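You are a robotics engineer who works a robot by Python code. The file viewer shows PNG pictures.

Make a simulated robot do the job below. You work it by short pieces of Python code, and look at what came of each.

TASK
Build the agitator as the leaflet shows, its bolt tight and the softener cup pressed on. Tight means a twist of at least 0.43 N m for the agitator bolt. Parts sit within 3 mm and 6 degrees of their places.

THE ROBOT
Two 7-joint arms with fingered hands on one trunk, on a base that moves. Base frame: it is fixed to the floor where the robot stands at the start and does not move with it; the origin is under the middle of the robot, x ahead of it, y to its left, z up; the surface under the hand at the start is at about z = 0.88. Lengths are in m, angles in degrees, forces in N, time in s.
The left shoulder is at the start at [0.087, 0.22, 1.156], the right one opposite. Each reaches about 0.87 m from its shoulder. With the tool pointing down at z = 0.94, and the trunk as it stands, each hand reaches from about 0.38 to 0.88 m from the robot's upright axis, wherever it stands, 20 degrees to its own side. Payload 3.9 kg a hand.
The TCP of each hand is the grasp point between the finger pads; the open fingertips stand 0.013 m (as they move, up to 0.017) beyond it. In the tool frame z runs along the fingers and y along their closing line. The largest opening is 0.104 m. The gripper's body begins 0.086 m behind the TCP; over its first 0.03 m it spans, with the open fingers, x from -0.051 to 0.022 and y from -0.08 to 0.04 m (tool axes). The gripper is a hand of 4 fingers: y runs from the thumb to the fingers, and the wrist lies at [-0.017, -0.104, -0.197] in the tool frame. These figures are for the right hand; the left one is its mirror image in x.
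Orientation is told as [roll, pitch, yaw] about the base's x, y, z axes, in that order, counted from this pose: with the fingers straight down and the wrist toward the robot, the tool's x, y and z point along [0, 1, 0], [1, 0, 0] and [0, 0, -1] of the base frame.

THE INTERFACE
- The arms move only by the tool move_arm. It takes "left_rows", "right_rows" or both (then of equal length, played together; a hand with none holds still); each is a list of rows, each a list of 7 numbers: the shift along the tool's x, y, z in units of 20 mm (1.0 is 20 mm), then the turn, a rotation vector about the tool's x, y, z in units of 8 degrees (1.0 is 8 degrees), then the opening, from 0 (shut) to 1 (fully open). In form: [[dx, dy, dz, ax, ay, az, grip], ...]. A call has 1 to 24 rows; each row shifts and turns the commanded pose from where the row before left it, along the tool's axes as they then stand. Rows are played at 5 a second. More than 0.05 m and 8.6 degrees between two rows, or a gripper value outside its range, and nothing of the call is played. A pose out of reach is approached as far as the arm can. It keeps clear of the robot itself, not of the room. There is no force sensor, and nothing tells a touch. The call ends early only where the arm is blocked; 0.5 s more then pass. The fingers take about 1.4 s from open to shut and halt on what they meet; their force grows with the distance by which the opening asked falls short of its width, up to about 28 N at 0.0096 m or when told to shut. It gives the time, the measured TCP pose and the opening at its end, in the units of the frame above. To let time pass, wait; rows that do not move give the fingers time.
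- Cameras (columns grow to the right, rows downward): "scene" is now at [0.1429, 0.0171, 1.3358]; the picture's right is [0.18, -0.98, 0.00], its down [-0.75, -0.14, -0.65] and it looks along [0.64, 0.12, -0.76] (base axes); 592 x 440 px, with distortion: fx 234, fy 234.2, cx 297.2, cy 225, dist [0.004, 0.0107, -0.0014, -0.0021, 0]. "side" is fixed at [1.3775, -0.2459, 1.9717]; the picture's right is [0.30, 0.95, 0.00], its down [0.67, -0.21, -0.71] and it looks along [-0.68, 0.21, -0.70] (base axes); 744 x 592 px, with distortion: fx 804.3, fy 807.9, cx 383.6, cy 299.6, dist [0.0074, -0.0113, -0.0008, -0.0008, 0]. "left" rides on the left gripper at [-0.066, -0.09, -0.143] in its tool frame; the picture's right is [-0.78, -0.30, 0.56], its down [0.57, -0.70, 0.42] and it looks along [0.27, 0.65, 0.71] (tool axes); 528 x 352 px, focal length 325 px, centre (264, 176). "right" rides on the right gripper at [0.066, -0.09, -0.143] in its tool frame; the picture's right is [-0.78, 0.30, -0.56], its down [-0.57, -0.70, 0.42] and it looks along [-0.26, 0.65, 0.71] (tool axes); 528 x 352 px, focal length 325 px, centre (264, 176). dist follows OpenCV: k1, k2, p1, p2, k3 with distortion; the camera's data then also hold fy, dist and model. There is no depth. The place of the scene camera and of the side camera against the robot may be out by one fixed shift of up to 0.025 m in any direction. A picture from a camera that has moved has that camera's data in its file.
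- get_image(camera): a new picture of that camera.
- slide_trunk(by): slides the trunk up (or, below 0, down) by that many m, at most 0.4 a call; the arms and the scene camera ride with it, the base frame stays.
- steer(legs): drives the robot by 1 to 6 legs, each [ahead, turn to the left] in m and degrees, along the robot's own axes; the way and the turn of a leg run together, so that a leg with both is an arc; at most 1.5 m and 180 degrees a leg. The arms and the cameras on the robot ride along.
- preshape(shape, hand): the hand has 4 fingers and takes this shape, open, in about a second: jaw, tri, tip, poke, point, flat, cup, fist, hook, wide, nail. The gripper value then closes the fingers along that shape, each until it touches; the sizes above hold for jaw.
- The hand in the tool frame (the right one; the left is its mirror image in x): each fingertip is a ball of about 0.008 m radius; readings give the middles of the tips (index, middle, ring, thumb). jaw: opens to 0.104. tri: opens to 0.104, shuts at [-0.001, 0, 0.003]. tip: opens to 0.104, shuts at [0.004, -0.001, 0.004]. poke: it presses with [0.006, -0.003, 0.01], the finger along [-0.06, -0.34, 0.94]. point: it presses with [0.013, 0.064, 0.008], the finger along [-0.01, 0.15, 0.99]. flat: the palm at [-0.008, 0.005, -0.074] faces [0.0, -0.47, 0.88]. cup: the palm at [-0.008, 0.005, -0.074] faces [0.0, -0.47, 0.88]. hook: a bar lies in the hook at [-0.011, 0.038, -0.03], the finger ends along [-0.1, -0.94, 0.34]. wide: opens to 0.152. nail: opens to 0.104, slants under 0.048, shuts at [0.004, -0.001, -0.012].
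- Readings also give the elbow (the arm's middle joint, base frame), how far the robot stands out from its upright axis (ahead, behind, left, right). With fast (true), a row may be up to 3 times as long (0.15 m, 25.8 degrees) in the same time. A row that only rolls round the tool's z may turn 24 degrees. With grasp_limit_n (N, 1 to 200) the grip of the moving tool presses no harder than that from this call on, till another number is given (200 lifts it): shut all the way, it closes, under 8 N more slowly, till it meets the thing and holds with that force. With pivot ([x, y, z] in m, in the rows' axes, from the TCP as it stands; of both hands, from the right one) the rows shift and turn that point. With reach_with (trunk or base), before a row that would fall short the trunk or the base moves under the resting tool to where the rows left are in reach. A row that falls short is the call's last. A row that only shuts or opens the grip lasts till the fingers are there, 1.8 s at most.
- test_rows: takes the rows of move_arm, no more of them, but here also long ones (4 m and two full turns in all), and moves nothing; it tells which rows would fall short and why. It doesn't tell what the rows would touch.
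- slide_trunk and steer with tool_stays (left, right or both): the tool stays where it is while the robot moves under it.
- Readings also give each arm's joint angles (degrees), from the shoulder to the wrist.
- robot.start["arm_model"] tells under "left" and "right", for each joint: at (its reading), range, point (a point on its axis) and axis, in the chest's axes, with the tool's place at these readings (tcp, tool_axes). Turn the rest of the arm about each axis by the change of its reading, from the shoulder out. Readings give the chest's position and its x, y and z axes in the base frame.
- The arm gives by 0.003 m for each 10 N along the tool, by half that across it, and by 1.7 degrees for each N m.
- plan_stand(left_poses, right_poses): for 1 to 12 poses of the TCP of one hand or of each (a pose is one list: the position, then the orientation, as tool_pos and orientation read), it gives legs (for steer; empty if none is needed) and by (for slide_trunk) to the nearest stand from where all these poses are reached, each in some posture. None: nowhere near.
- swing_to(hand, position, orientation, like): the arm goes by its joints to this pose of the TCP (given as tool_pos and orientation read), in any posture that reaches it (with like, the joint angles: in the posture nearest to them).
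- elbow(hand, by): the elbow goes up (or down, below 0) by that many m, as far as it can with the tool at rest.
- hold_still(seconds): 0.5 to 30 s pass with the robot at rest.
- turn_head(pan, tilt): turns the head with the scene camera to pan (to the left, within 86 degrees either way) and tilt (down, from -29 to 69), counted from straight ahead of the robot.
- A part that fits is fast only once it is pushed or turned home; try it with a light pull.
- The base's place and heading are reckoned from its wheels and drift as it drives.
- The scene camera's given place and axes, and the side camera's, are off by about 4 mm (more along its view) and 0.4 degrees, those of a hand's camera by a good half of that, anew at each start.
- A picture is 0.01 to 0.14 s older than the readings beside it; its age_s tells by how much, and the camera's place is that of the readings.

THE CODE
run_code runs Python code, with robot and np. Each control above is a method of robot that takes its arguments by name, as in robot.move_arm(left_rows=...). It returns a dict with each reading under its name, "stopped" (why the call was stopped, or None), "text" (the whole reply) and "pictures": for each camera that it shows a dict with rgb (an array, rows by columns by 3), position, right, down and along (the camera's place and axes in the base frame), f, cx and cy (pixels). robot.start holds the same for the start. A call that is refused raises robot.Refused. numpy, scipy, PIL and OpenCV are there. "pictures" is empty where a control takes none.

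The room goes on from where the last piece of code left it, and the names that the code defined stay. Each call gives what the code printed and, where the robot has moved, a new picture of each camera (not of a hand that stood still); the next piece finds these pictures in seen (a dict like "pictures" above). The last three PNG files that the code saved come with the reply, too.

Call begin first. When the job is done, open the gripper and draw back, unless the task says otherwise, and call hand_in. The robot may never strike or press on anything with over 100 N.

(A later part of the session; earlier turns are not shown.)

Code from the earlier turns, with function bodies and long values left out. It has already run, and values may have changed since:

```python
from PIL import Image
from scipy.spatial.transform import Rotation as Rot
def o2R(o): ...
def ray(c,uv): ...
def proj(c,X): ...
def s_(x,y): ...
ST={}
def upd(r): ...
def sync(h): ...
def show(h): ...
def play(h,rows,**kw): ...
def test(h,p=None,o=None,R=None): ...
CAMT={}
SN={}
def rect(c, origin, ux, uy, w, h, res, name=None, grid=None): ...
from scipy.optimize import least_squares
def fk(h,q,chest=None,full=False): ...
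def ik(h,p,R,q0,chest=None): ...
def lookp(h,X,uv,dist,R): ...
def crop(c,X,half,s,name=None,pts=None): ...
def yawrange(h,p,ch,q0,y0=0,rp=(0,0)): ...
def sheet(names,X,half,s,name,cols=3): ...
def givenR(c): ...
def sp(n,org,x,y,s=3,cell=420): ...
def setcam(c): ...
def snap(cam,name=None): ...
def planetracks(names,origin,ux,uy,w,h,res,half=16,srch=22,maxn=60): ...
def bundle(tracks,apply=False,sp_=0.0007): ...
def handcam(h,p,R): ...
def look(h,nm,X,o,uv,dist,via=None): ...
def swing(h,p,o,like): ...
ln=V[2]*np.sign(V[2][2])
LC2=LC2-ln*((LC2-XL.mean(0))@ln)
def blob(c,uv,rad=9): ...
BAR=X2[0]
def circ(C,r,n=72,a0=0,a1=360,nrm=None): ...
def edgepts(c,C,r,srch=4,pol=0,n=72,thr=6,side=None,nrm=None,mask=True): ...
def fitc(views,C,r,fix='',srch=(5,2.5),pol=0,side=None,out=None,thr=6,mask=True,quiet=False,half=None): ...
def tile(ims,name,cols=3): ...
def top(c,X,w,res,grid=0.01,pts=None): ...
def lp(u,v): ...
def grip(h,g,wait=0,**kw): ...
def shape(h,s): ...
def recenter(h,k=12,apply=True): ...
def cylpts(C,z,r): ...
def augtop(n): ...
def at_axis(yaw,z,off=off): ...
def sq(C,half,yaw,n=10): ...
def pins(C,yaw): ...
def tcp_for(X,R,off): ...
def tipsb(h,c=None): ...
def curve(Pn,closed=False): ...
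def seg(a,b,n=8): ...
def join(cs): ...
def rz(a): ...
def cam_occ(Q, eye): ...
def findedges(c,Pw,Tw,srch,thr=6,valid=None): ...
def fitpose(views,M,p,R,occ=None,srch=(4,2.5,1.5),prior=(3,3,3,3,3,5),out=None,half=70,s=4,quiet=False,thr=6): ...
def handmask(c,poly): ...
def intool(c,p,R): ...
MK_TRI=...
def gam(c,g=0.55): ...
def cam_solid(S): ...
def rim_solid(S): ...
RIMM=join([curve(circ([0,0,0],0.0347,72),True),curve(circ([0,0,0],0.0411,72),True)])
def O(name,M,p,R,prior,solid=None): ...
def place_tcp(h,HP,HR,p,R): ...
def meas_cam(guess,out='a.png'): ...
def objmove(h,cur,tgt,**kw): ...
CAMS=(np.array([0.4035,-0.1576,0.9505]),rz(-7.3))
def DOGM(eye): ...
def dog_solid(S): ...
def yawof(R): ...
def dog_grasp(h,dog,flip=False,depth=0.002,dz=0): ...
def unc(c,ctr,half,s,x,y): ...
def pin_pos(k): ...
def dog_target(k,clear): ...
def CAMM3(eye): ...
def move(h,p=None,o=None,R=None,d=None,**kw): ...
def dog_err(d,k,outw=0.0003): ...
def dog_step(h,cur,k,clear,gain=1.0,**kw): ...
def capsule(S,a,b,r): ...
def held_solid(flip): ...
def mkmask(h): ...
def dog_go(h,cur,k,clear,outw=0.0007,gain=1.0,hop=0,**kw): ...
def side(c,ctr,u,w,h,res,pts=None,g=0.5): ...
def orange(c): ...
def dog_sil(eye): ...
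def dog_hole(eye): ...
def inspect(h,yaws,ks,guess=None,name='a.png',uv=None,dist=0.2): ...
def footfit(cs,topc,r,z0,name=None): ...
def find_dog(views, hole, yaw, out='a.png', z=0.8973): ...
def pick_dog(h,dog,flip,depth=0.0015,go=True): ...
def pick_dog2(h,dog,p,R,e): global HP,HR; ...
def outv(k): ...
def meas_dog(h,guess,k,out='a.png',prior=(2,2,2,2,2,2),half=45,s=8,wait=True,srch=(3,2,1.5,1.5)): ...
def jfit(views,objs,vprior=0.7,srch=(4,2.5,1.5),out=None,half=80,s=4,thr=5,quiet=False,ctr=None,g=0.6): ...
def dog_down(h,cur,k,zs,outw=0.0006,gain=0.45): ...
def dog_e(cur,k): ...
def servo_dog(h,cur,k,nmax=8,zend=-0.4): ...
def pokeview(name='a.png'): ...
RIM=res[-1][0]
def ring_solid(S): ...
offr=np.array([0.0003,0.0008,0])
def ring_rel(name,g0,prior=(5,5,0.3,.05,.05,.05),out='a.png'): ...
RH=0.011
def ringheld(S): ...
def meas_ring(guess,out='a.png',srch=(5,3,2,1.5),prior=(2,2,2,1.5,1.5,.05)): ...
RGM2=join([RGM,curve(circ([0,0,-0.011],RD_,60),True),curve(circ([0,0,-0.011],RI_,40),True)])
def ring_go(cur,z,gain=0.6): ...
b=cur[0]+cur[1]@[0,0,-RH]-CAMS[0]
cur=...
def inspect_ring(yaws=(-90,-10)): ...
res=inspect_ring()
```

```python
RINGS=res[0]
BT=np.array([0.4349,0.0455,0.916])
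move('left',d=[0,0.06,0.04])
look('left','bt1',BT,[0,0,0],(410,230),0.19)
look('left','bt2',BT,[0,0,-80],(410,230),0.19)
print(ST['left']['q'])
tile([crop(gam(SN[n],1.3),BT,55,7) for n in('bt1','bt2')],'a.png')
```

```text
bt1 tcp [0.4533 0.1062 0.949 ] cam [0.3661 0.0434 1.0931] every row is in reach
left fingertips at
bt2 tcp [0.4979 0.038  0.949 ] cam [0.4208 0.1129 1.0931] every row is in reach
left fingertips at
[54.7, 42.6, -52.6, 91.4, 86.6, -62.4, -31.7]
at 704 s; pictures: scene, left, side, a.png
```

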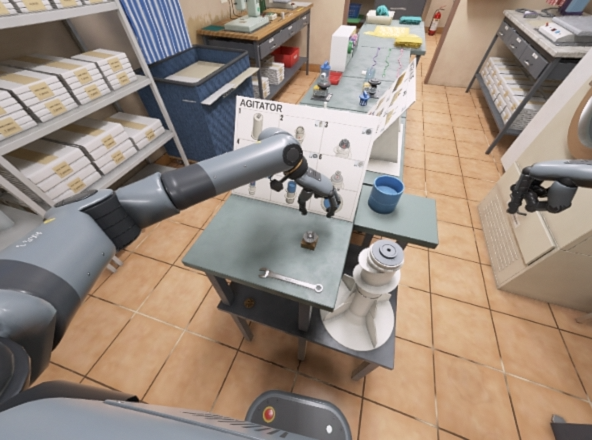

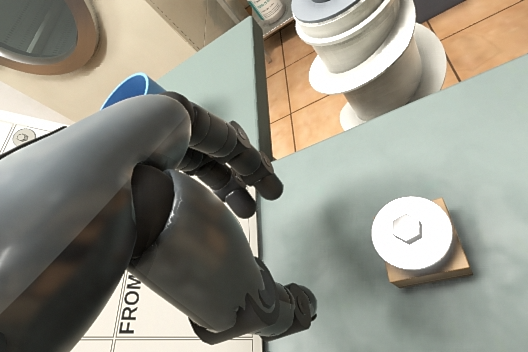

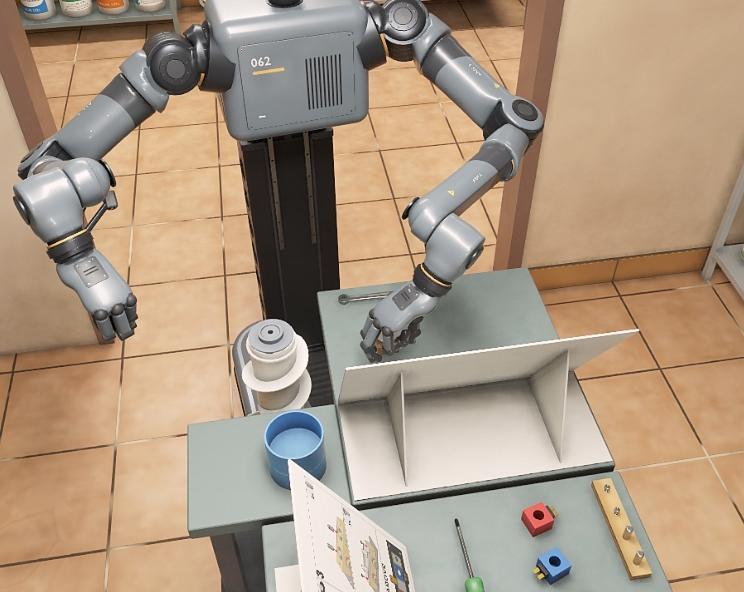

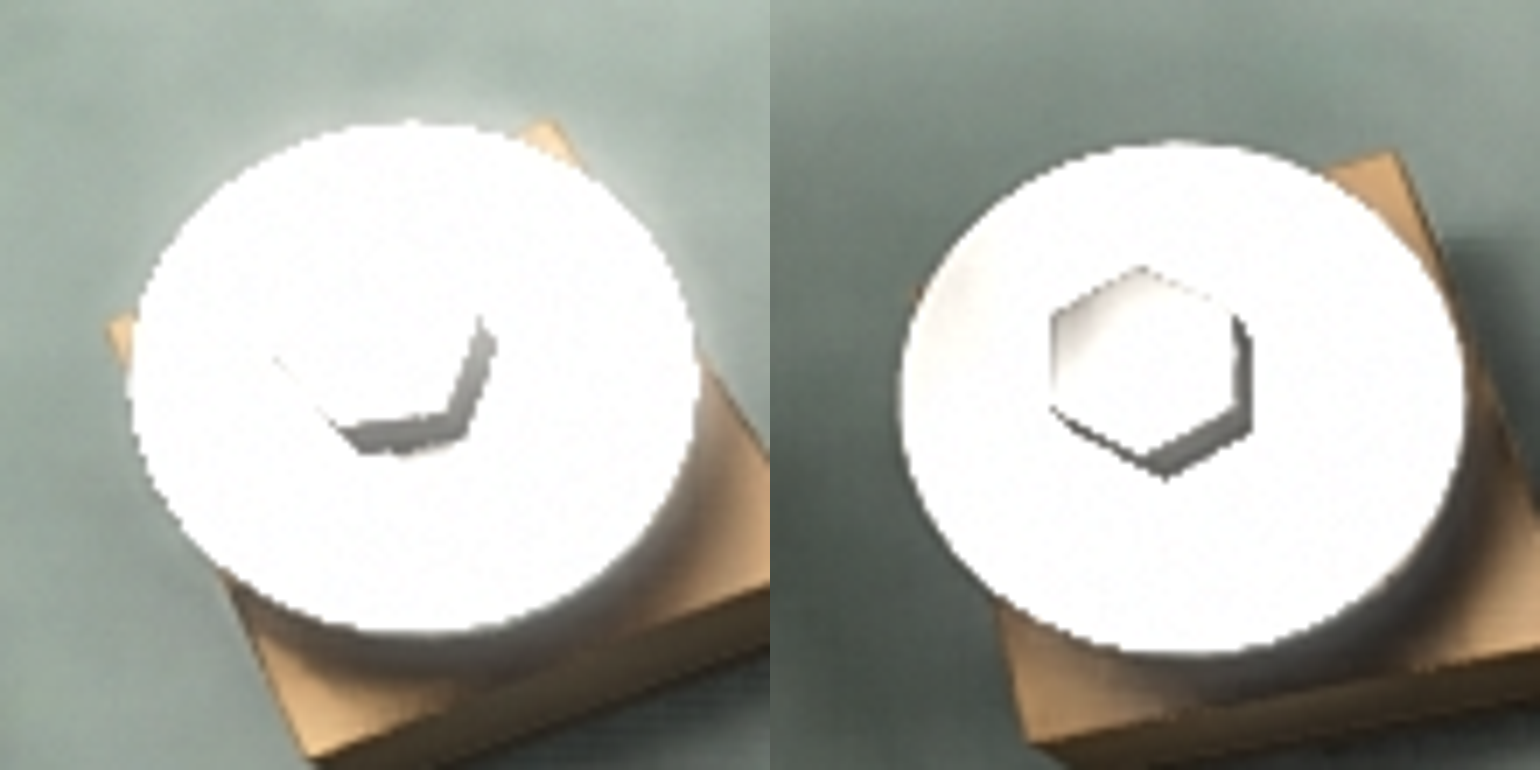

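```python
def handpts(h,p,R):
    s=1 if h=='right' else -1
    P=[[s*x,y,z] for x in(-0.051,0.025) for y,z in((-0.05,0.012),(0.05,0.012),(-0.075,-0.06),(0.075,-0.05),(-0.09,-0.12),(-0.15,-0.17))]+[[s*0.08,-0.1,-0.14]]
    return p+np.array(P)@R.T
c_=[]
for yaw in (-30,-50,-70,-90):
  for pit in (-20,-30,-40):
    for uv in ((400,60),(460,100),(400,130)):
      for dist in (0.2,0.24):
        R=o2R([0,pit,yaw]);p=lookp('left',BT,uv,dist,R);cp=p+R@CAMT['left']['p'];v=cp-BT
        P=handpts('left',p,R);dl=((P-LC2)@ln).min()
        el=np.degrees(np.arcsin(v[2]/dist))
        if P[:,2].min()>0.905 and dl>0.03: c_.append((round(el),yaw,pit,uv,dist,p.round(3),round(P[:,2].min(),3),round(dl,3)))
c_.sort(key=lambda t:t[0])
for t in c_[:10]: print(t,test('left',t[5],o=[0,t[2],t[1]])[:30].replace('\n',' '))
```

```text
(34, -30, -20, (460, 100), 0.24, array([0.453, 0.186, 0.946]), np.float64(0.918), np.float64(0.074)) every row is in reach left fin
(34, -30, -20, (400, 130), 0.24, array([0.426, 0.159, 0.946]), np.float64(0.918), np.float64(0.093)) every row is in reach left fin
(34, -50, -20, (400, 130), 0.24, array([0.465, 0.155, 0.946]), np.float64(0.918), np.float64(0.055)) every row is in reach left fin
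at 704 s; pictures: scene, side
```

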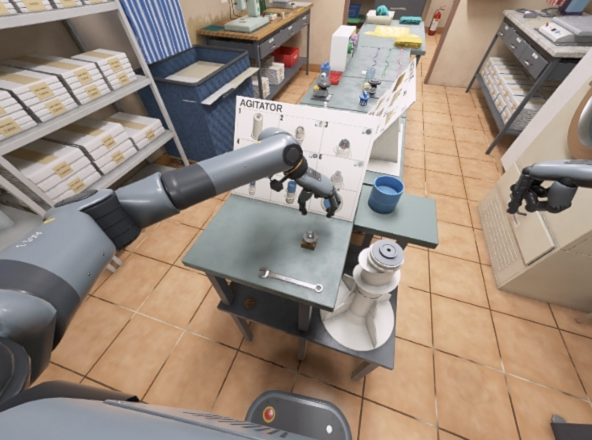

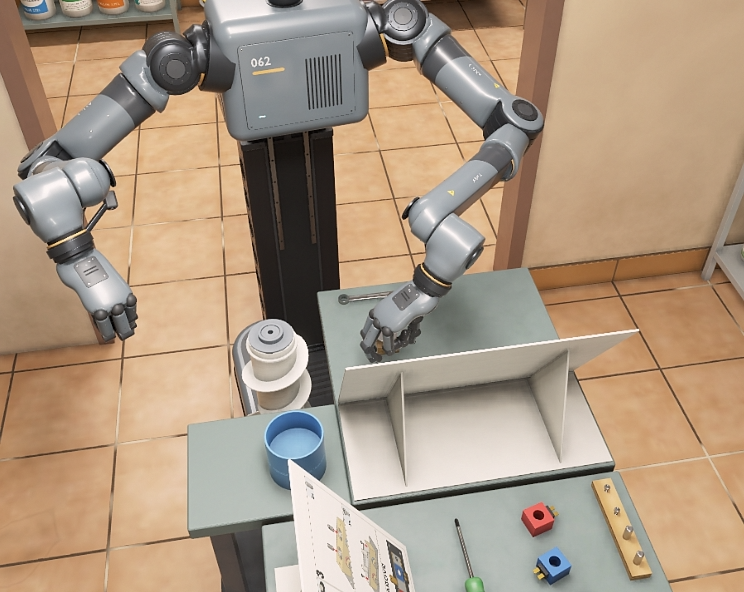

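```python
move('left',d=[-0.02,0.05,0.04])
R=o2R([0,-20,-40]);p=lookp('left',BT,(400,130),0.24,R)
move('left',p+[0,0,0.04],R=R);move('left',p,step=0.015);robot.hold_still(seconds=0.5);snap('left','bt3')
tile([crop(gam(SN['bt3'],0.9),BT,50,8),side(SN['bt3'],BT,0.06,0.000075) if False else crop(gam(SN['bt3'],0.55),BT,50,8)],'a.png')
# leaflet pictures containing step 6
lx=np.cross([0,0,1],ln);lx/=np.linalg.norm(lx);ly=np.cross(lx,ln)
print(lx,ly)
for n in SN:
    c=SN[n]
    X=LC2+lx*0.13
    try:
        u=proj(c,X);d=np.linalg.norm(np.array(c['position'])-X)
        if 0<u[0]<528 and 0<u[1]<352 and np.dot(X-np.array(c['position']),c['along'])>0: print(n,u.round(),round(d,2),end='; ')
    except Exception as e: pass
```

```text
[-0.129  -0.9916  0.    ] [-0.4952  0.0644 -0.8664]
L4 [136.  14.] 0.53; L5 [ 22. 197.] 0.49; L6 [287.  15.] 0.6; R0 [ 36. 177.] 0.33; LA1 [362.  59.] 0.44; LA2 [246. 163.] 0.44; RB4 [232.  14.] 0.43; RC3 [234.  14.] 0.43; RC4 [412. 100.] 0.37; RC5 [492. 311.] 0.33; RD1 [409. 143.] 0.3; RD3 [327. 151.] 0.37; RD4 [442. 118.] 0.41; RD5 [182. 120.] 0.28; RD6 [180. 107.] 0.29; LC0 [372.  10.] 0.55; LC1 [373.  62.] 0.42; LC3 [250. 173.] 0.42; LC5 [108. 137.] 0.37; LE1 [379. 119.] 0.5; G1 [203. 148.] 0.4; G2 [237. 144.] 0.45; G3 [382.  25.] 0.45; G4 [382.  25.] 0.45; G5 [173. 153.] 0.45; G6 [154. 141.] 0.43; G7 [163. 146.] 0.44; H1 [376.  58.] 0.5; G10 [70. 47.] 0.37; A1 [ 94. 258.] 0.35; C2 [44. 97.] 0.48; C8 [347.  59.] 0.45; C10 [347.  59.] 0.45; D1 [ 77. 195.] 0.34; D3 [319.  51.] 0.5; E3 [202.  26.] 0.4; F1 [349. 213.] 0.42; F3 [355. 178.] 0.44; F7 [355. 178.] 0.44; obs [279.  30.] 0.45; ins1 [100. 152.] 0.34; E4 [180.  57.] 0.22; I2 [352.  62.] 0.41; cupL [220. 144.] 0.39; rg14 [ 76. 208.] 0.34; bt2 [ 45. 219.] 0.24; bt3 [224.  45.] 0.37;
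at 708 s; pictures: scene, left, side, a.png
```

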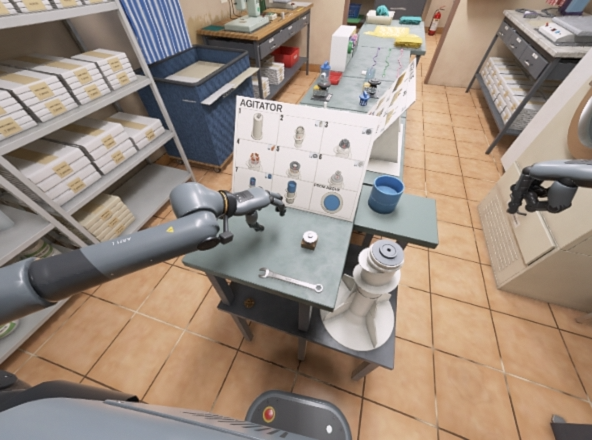

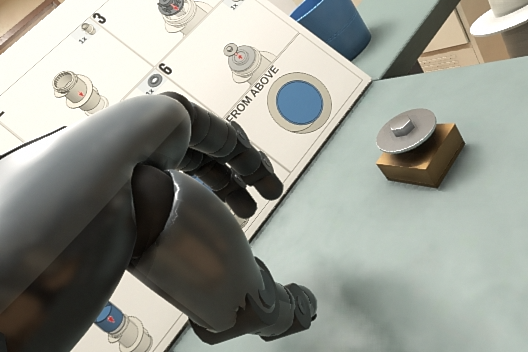

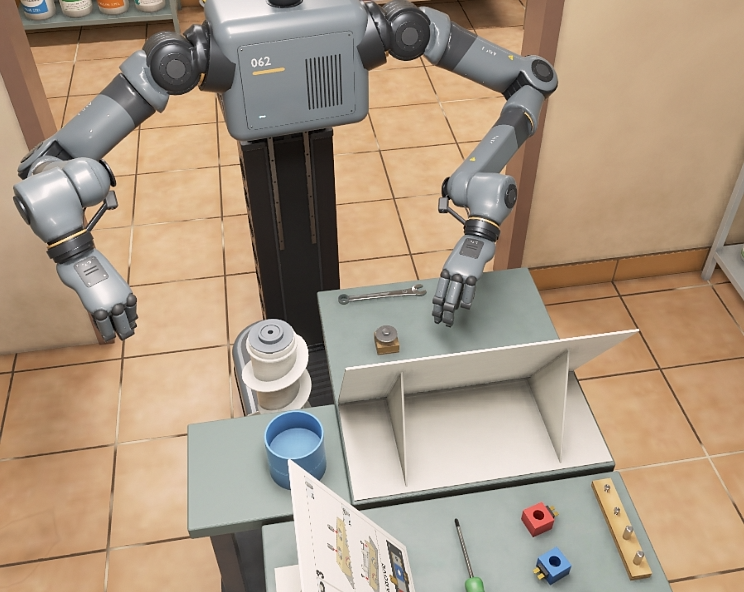

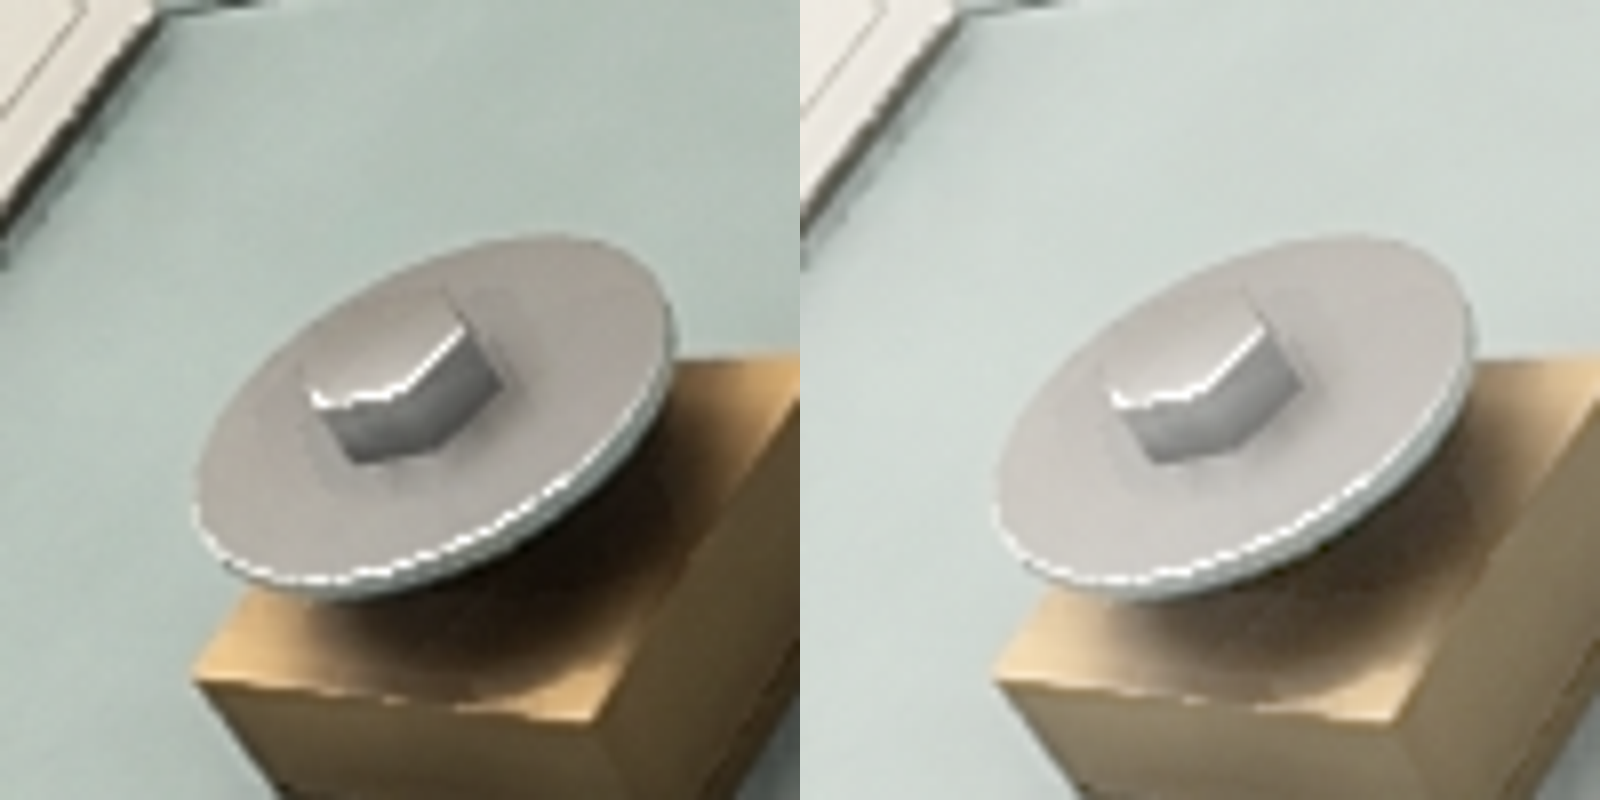

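```python
V=[gam(SN[n],1.0) for n in('bt1','bt2','bt3')]
w=fitc(V,BT,0.020,srch=(4,2,1.5),mask=False)
w=fitc(V[1:],w[:3],0.020,srch=(2,1.5),mask=False,out='b.png')
def hexm(af,z,a0=0):
    r=af/np.sqrt(3);P=[[r*np.cos(np.radians(a0+60*i)),r*np.sin(np.radians(a0+60*i)),z] for i in range(7)]
    return join([seg(P[i],P[i+1],5) for i in range(6)])
tile([top(SN['bt2'],w[:3]+[0,0,dz],0.045,0.00008,grid=0.005) for dz in (0,0.006)],'a.png')
u=np.cross(w[:3]-np.array(SN['bt3']['position']),[0,0,1])
ctr=w[:3]-0.02*np.array([*(w[:2]-np.array(SN['bt3']['position'][:2]))/np.linalg.norm(w[:2]-np.array(SN['bt3']['position'][:2])),0])
Image.fromarray(side(SN['bt3'],ctr,u,0.05,0.04,0.00007,g=0.8)).save('c.png')
```

```text
circle [0.4346 0.0451 0.9156 0.0199] n 169 med 0.24
circle [0.4346 0.0451 0.9156 0.02  ] n 140 med 0.2
at 708 s; pictures: b.png, a.png, c.png
```

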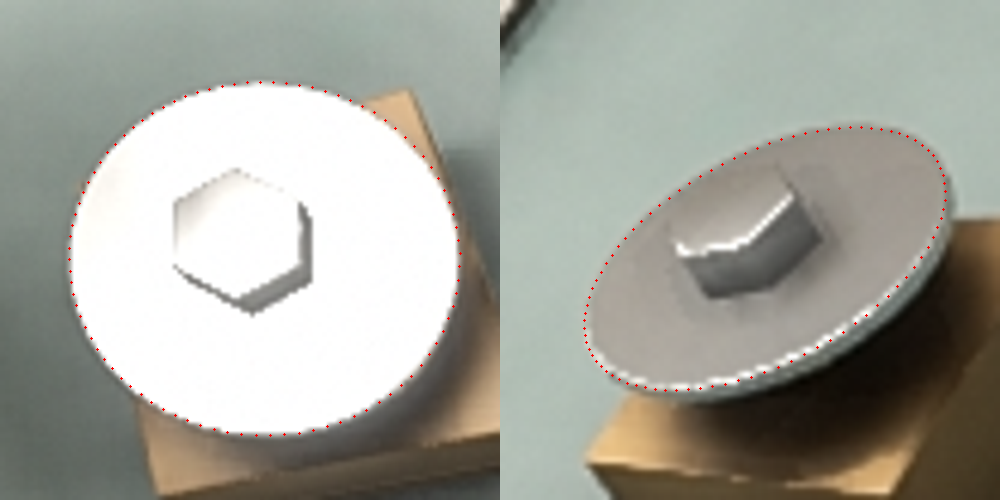

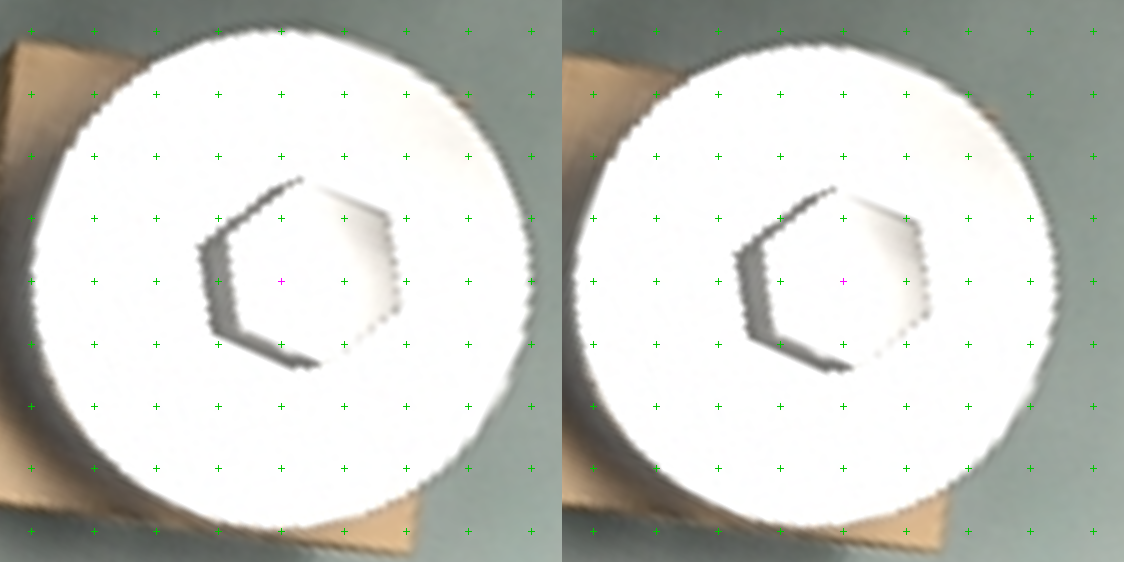

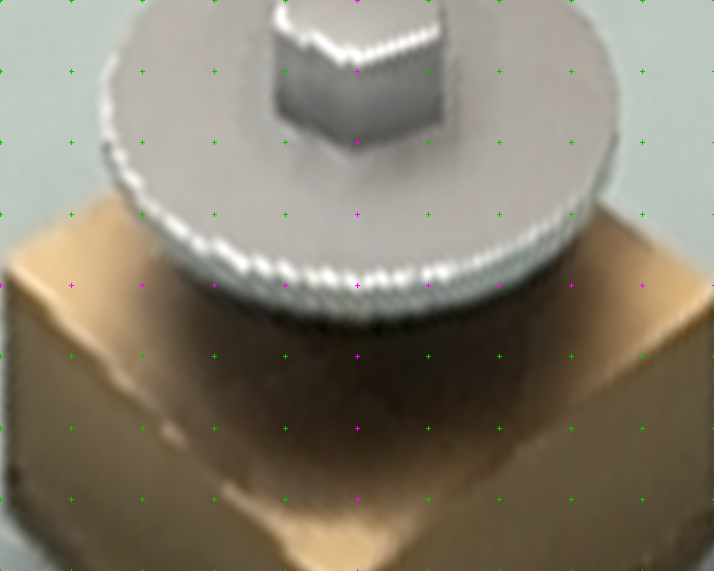

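```python
BT=w[:3].copy();WT=0.003;HH=0.0068
def bolt_M(e):
    a=np.arctan2(e[1],e[0]);L=BL[0]
    parts=[curve(circ([0,0,0],0.020,60),True),curve(circ([0,0,-WT],0.020,60),True)]
    for s in(1,-1):
        q=0.004*np.array([np.cos(a+s*np.pi/2),np.sin(a+s*np.pi/2),0])
        if L: parts.append(seg(q+[0,0,-WT-0.008],q+[0,0,-L],8))
    return join(parts)
BL=[0]
def bolt_solid(S):
    r=np.linalg.norm(S[...,:2],axis=-1);z=S[...,2]
    return ((r<0.0197)&(z<-0.0002)&(z>-WT+0.0002))|((r<0.0066)&(z>0)&(z<HH-0.0003))|((r<0.0036)&(z<0)&(z>-BL[0]))
move('left',d=[0,0,0.04])
Rb=o2R([0,0,-7])@Rot.from_euler('x',1.0,degrees=True).as_matrix().T
move('left',tcp_for(BT+[0,0,0.05],Rb,offr),R=Rb,g=0.5)
move('left',tcp_for(BT+[0,0,0.03],Rb,offr),step=0.01)
move('left',tcp_for(BT+[0,0,0.014],Rb,offr),step=0.004);upd(robot.hold_still(seconds=0.5))
def bolt_rel(name,g0,prior=(5,5,0.3,.05,.05,.05),out='a.png',h='left'):
    c=handmask(snap(h,name),MK_TRI)
    rs=jfit([name],[O('bolt',bolt_M,g0,np.eye(3),prior,bolt_solid)],vprior=0.3,srch=(6,4,2.5,1.5),out=out,half=70,s=5,quiet=True,g=0.8)
    hp=intool(c,rs[0][0]-jfit.shift[0],rs[0][1])
    print(name,'tcp',c['ep'],'bolt',rs[0][0],'in tool',(hp[0]*1000).round(1),'rpy',Rot.from_matrix(rs[0][1]).as_euler('xyz',degrees=True).round(1));return rs[0],hp
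b_,hp=bolt_rel('bt4',BT,prior=(1,1,.3,.05,.05,.05))
```

```text
bt4 tcp [0.4338 0.045  0.9294] bolt [0.4359 0.0457 0.9156] in tool [ 1.   1.8 13.9] rpy [-0.  0. -0.]
at 713 s; pictures: scene, left, side, a.png
```

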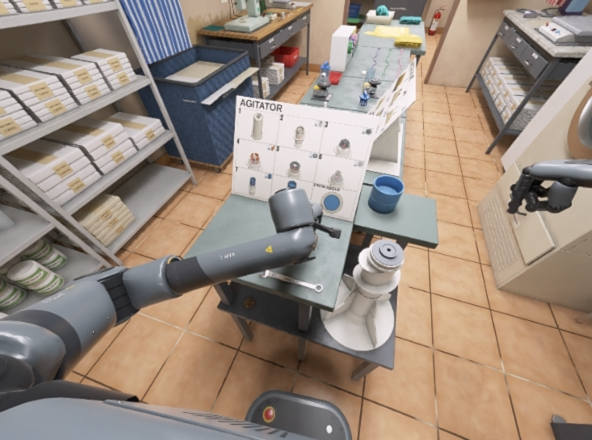

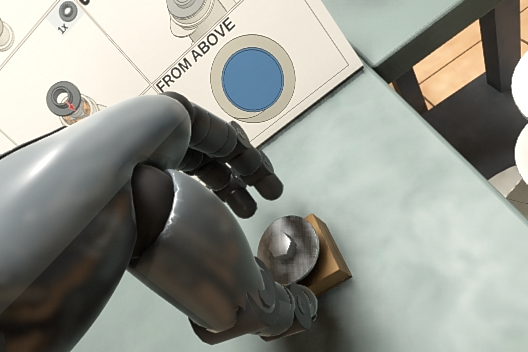

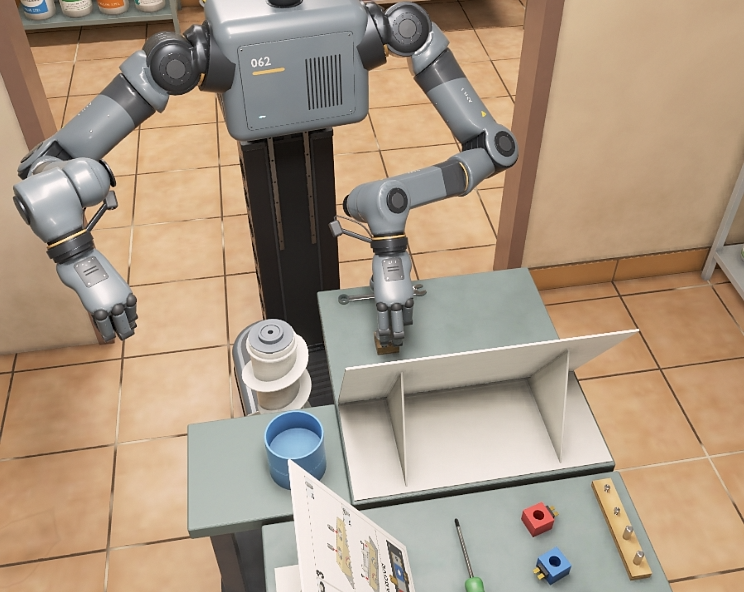

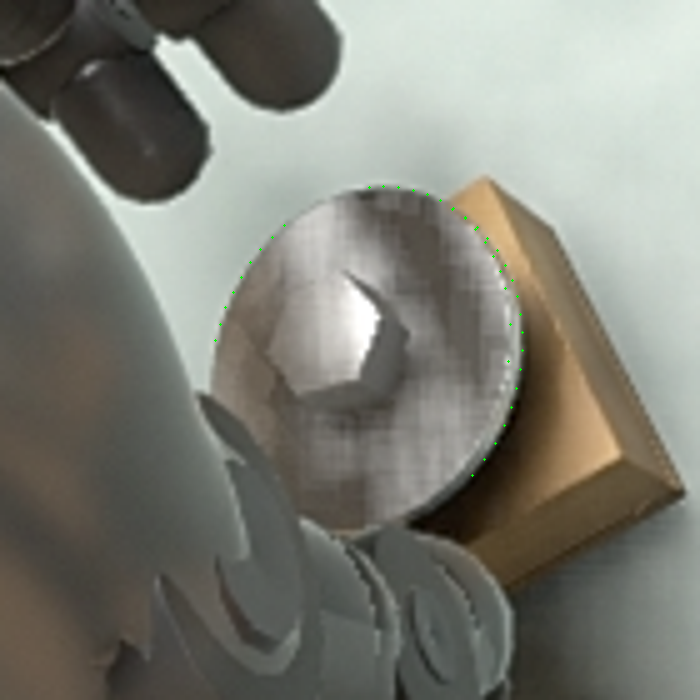

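```python
want=np.array([0.0002,0.0,0.0005])
move('left',d=Rb@(hp[0]-want),n=7,learn=False);upd(robot.hold_still(seconds=0.5))
b_,hp=bolt_rel('bt5',b_[0],prior=(1,1,.3,.05,.05,.05))
grip('left',0.29,3,grasp_limit_n=6);upd(robot.hold_still(seconds=0.5));print(ST['left']['gap'],ST['left']['tips'][[0,1,3]].round(4).tolist())
b_,hp=bolt_rel('bt6',b_[0],prior=(1,1,.3,1,1,.05))
move('left',d=[0,0,0.008],n=4,learn=False);upd(robot.hold_still(seconds=1));print(ST['left']['gap'])
b2,hp2=bolt_rel('bt7',b_[0]+[0,0,0.008],prior=(1,1,1,2,2,.05))
tile([crop(gam(SN[n],0.7),(280,240),65,4) for n in('bt5','bt6','bt7')],'b.png')
```

```text
bt5 tcp [0.4354 0.0451 0.9164] bolt [0.4355 0.0456 0.9156] in tool [0.6 0.  0.9] rpy [0. 0. 0.]
0.0339 [[-0.0089, 0.0238, 0.0041], [0.0108, 0.0226, 0.0033], [0.0007, -0.0265, 0.0027]]
bt6 tcp [0.4354 0.0451 0.9165] bolt [0.4355 0.0452 0.9155] in tool [0.1 0.1 1. ] rpy [0.5 0.2 0. ]
0.0297
bt7 tcp [0.4356 0.0456 0.9242] bolt [0.4332 0.0456 0.9222] in tool [-0.3 -2.6  2.1] rpy [ 1.4 -0.4 -0. ]
at 720 s; pictures: scene, left, side, a.png, b.png
```

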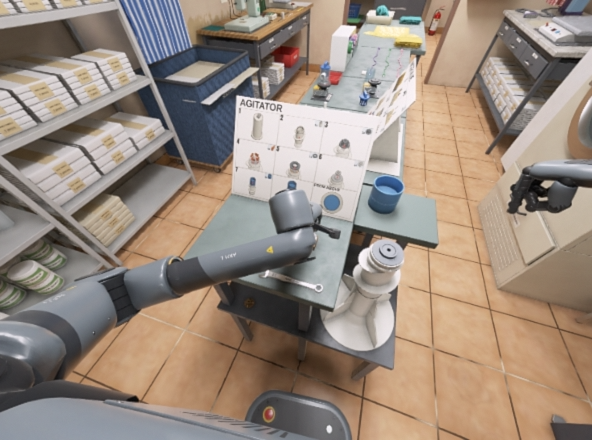

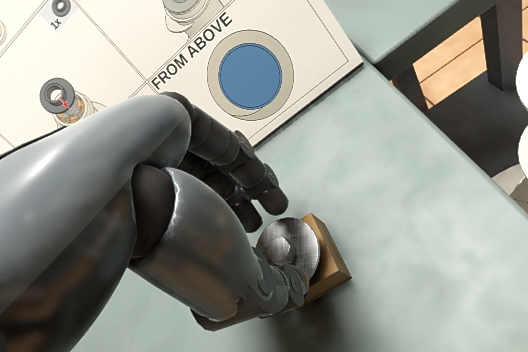

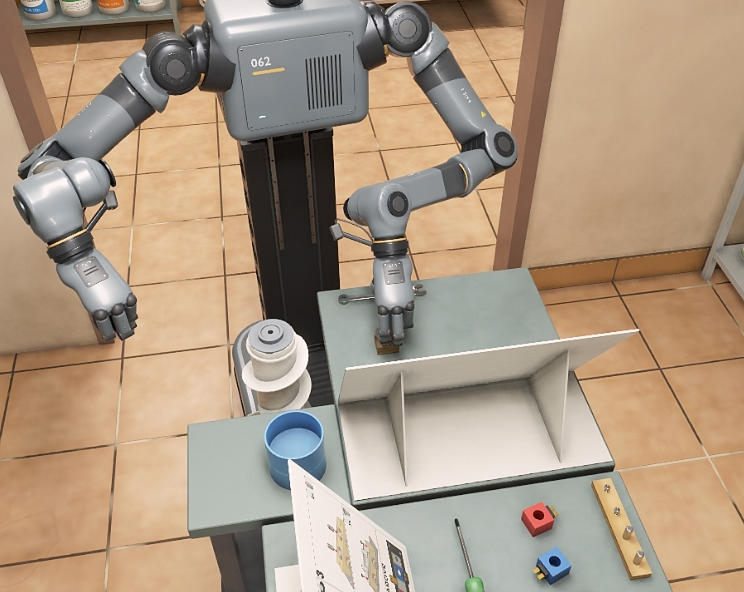

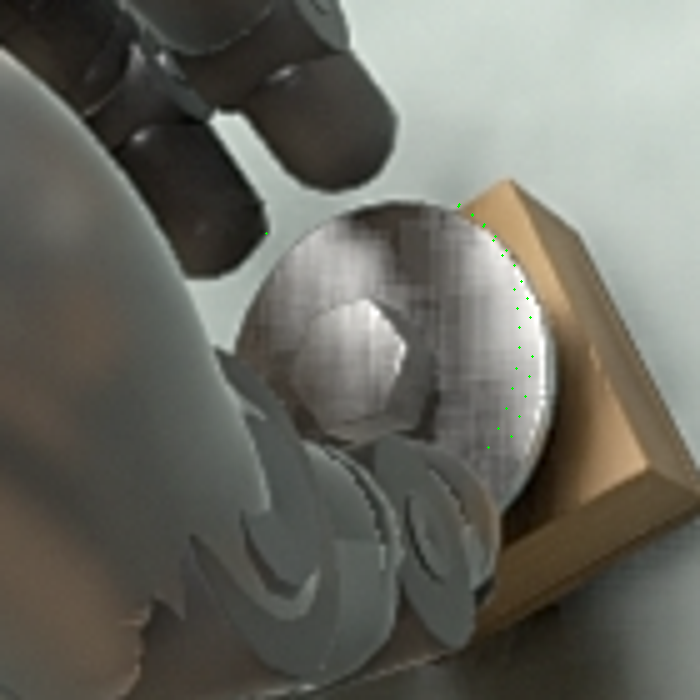

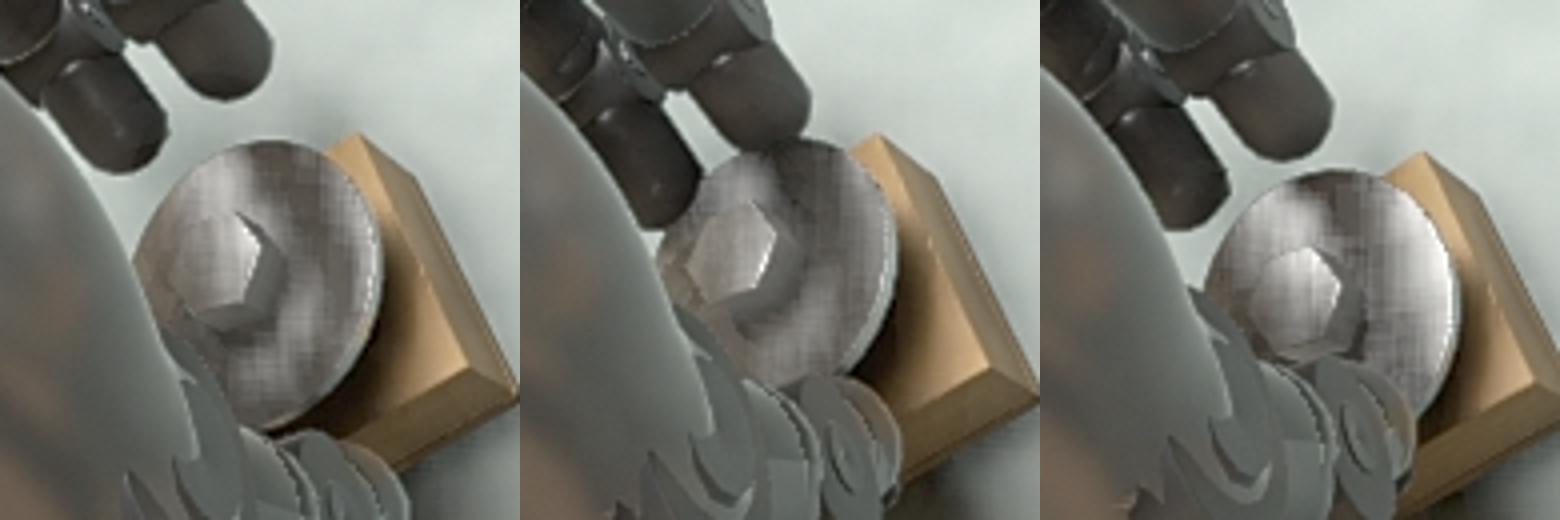

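```python
grip('left',0.5,2);upd(robot.hold_still(seconds=0.5))
b_,hp=bolt_rel('bt4',BT,prior=(2,2,.3,.05,.05,.05))
want=np.array([0.0002,-0.0008,-0.0032])
move('left',d=Rb@(hp[0]-want),n=7,learn=False);upd(robot.hold_still(seconds=0.5))
b_,hp=bolt_rel('bt5',b_[0],prior=(1,1,.3,.05,.05,.05))
grip('left',0.29,3,grasp_limit_n=6);upd(robot.hold_still(seconds=0.5));print(ST['left']['gap'],ST['left']['tips'][[0,1,3]].round(4).tolist())
b_,hp=bolt_rel('bt6',b_[0],prior=(1,1,.3,1,1,.05))
move('left',d=[0,0,0.008],n=4,learn=False);upd(robot.hold_still(seconds=1));print(ST['left']['gap'])
b2,hp2=bolt_rel('bt7',b_[0]+[0,0,0.008],prior=(1,1,1,2,2,.05))
tile([crop(gam(SN[n],0.7),(280,240),65,4) for n in('bt5','bt6','bt7')],'b.png')
```

```text
bt4 tcp [0.4357 0.0456 0.9241] bolt [0.4355 0.0462 0.9155] in tool [ 0.6 -0.4  8.6] rpy [-0.  0. -0.]
bt5 tcp [0.4361 0.0457 0.9116] bolt [0.4341 0.0451 0.9154] in tool [-1.  -2.  -3.8] rpy [ 0. -0. -0.]
0.0259 [[-0.0088, 0.0198, 0.0042], [0.0107, 0.0194, 0.0034], [-0.0001, -0.0232, 0.0023]]
bt6 tcp [0.4362 0.0457 0.9116] bolt [0.4324 0.0456 0.9154] in tool [-0.6 -3.8 -3.8] rpy [ 0.3 -0.3 -0. ]
0.0256
bt7 tcp [0.4367 0.0451 0.9195] bolt [0.4304 0.0456 0.9222] in tool [-0.4 -6.5 -2.7] rpy [ 1.6 -1.7 -0. ]
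at 729 s; pictures: scene, left, side, a.png, b.png
```

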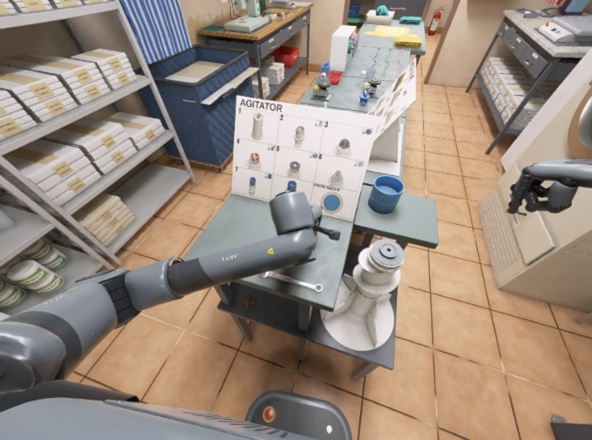

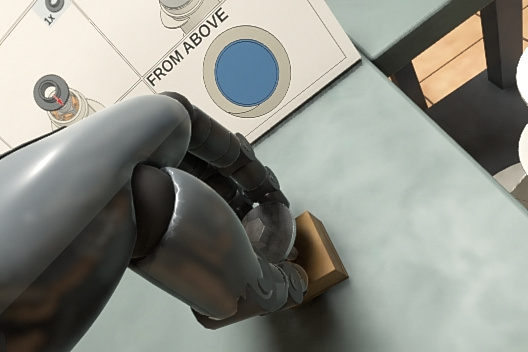

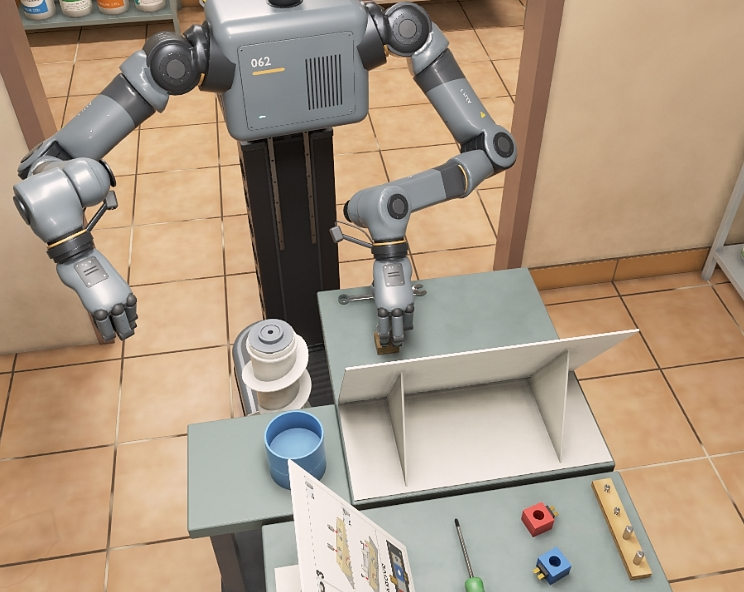

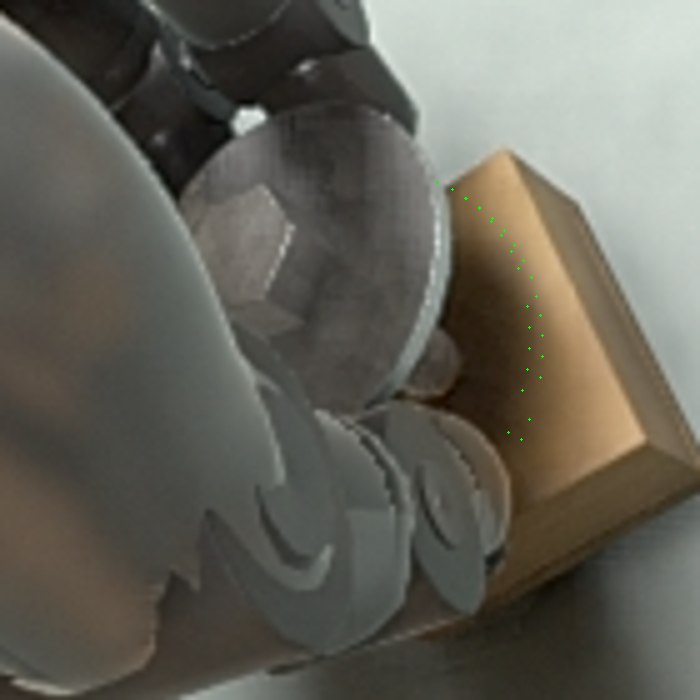

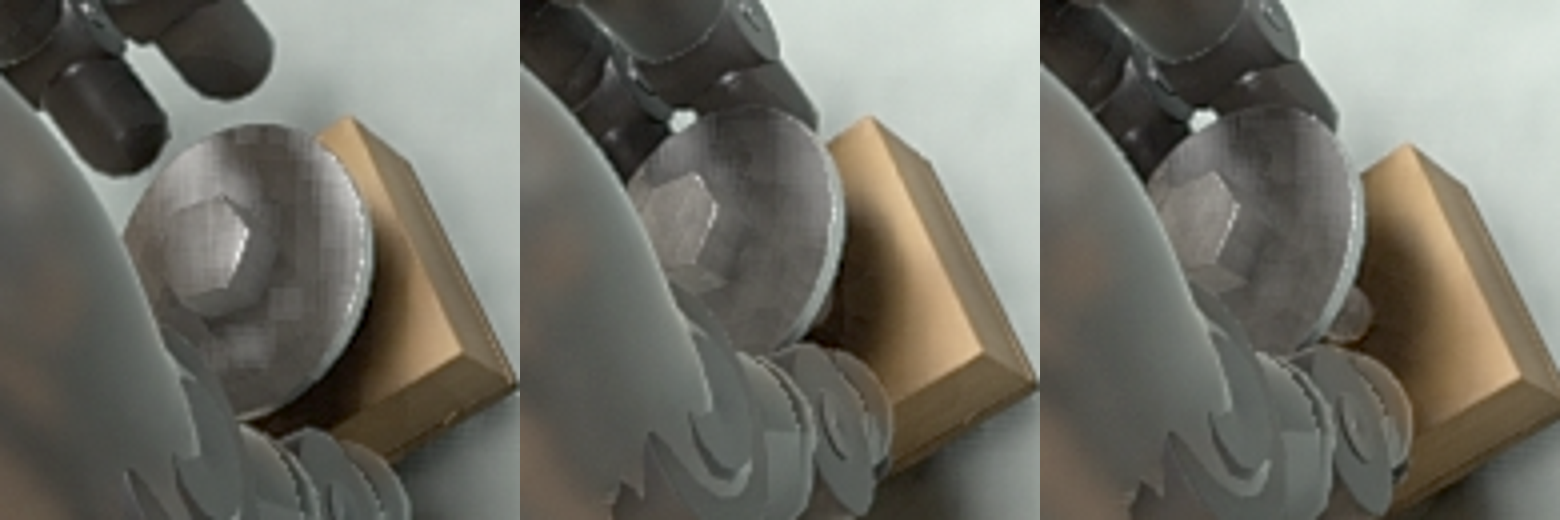

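```python
c=SN['bt7']
o_=np.round(proj(c,b2[0])-70)
pts=np.array([(250,125),(300,103),(350,103),(400,125),(430,175),(440,240),(428,305),(400,360),(205,165)])/5+o_-0.5
def f(x):
    R=Rot.from_rotvec([x[3],x[4],0]).as_matrix();n=R[:,2];o=[]
    for u in pts:
        p0,v=ray(c,u);t=((x[:3]-p0)@n)/(v@n);o.append(np.linalg.norm(p0+t*v-x[:3])-0.020)
    return np.r_[np.array(o)*1000/0.3,x[3:]/0.1]
so=least_squares(f,np.r_[c['ep']+[0,0,0.012],0,0]);print(so.x,so.fun.round(1))
rs=jfit(['bt7'],[O('bolt',bolt_M,so.x[:3],Rot.from_rotvec([*so.x[3:],0]).as_matrix(),(2,2,2,5,5,.05),bolt_solid)],vprior=0.01,srch=(3,2,1.5),out='a.png',half=70,s=5,g=0.6)
print(intool(c,*rs[0])[0])
```

```text
[ 0.4455  0.0483  0.9207 -0.0168  0.0181] [ 0.   0.1 -0.4  0.6 -0.3 -0.1  0.1 -0.  -0.  -0.2  0.2]
bolt [0.4451 0.0486 0.9207] rpy [-3.8  2.2 -0.1] n [27]
view shifts [[0.0, -0.0, 0.0]]
[ 0.0045  0.008  -0.001 ]
at 729 s; pictures: a.png
```

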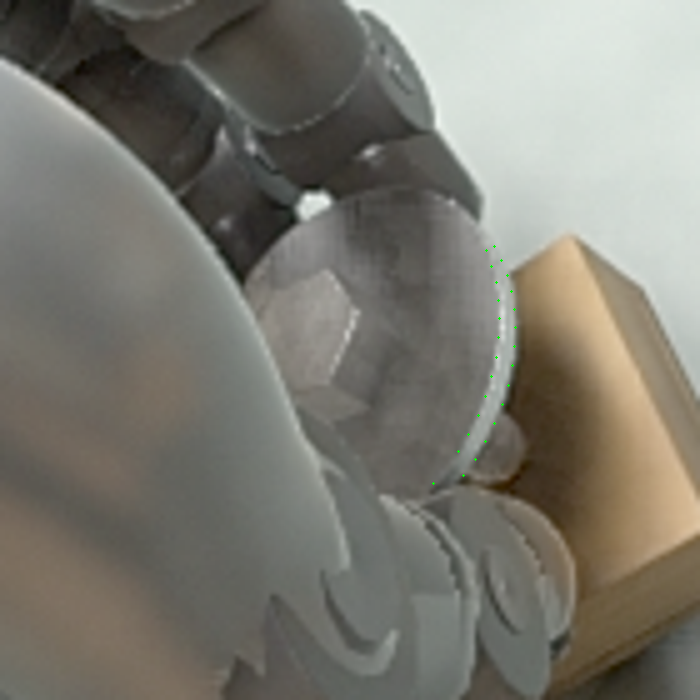

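```python
ims=[crop(gam(SN['bt7'],0.6),(290,245),65,4)]
for i in range(2):
    move('left',d=[0,0,0.007],n=3,learn=False);upd(robot.hold_still(seconds=0.5));snap('left','bt8');ims.append(crop(gam(SN['bt8'],0.6),(290,245),65,4));print(ST['left']['gap'],ST['left']['tips'][[0,1,3]].round(4).tolist())
tile(ims,'b.png')
```

```text
0.0258 [[-0.0096, 0.0214, 0.004], [0.0107, 0.0194, 0.0034], [0.0002, -0.0231, 0.0035]]
0.0258 [[-0.0096, 0.0214, 0.004], [0.0107, 0.0194, 0.0034], [0.0002, -0.0231, 0.0035]]
at 732 s; pictures: scene, left, side, b.png
```

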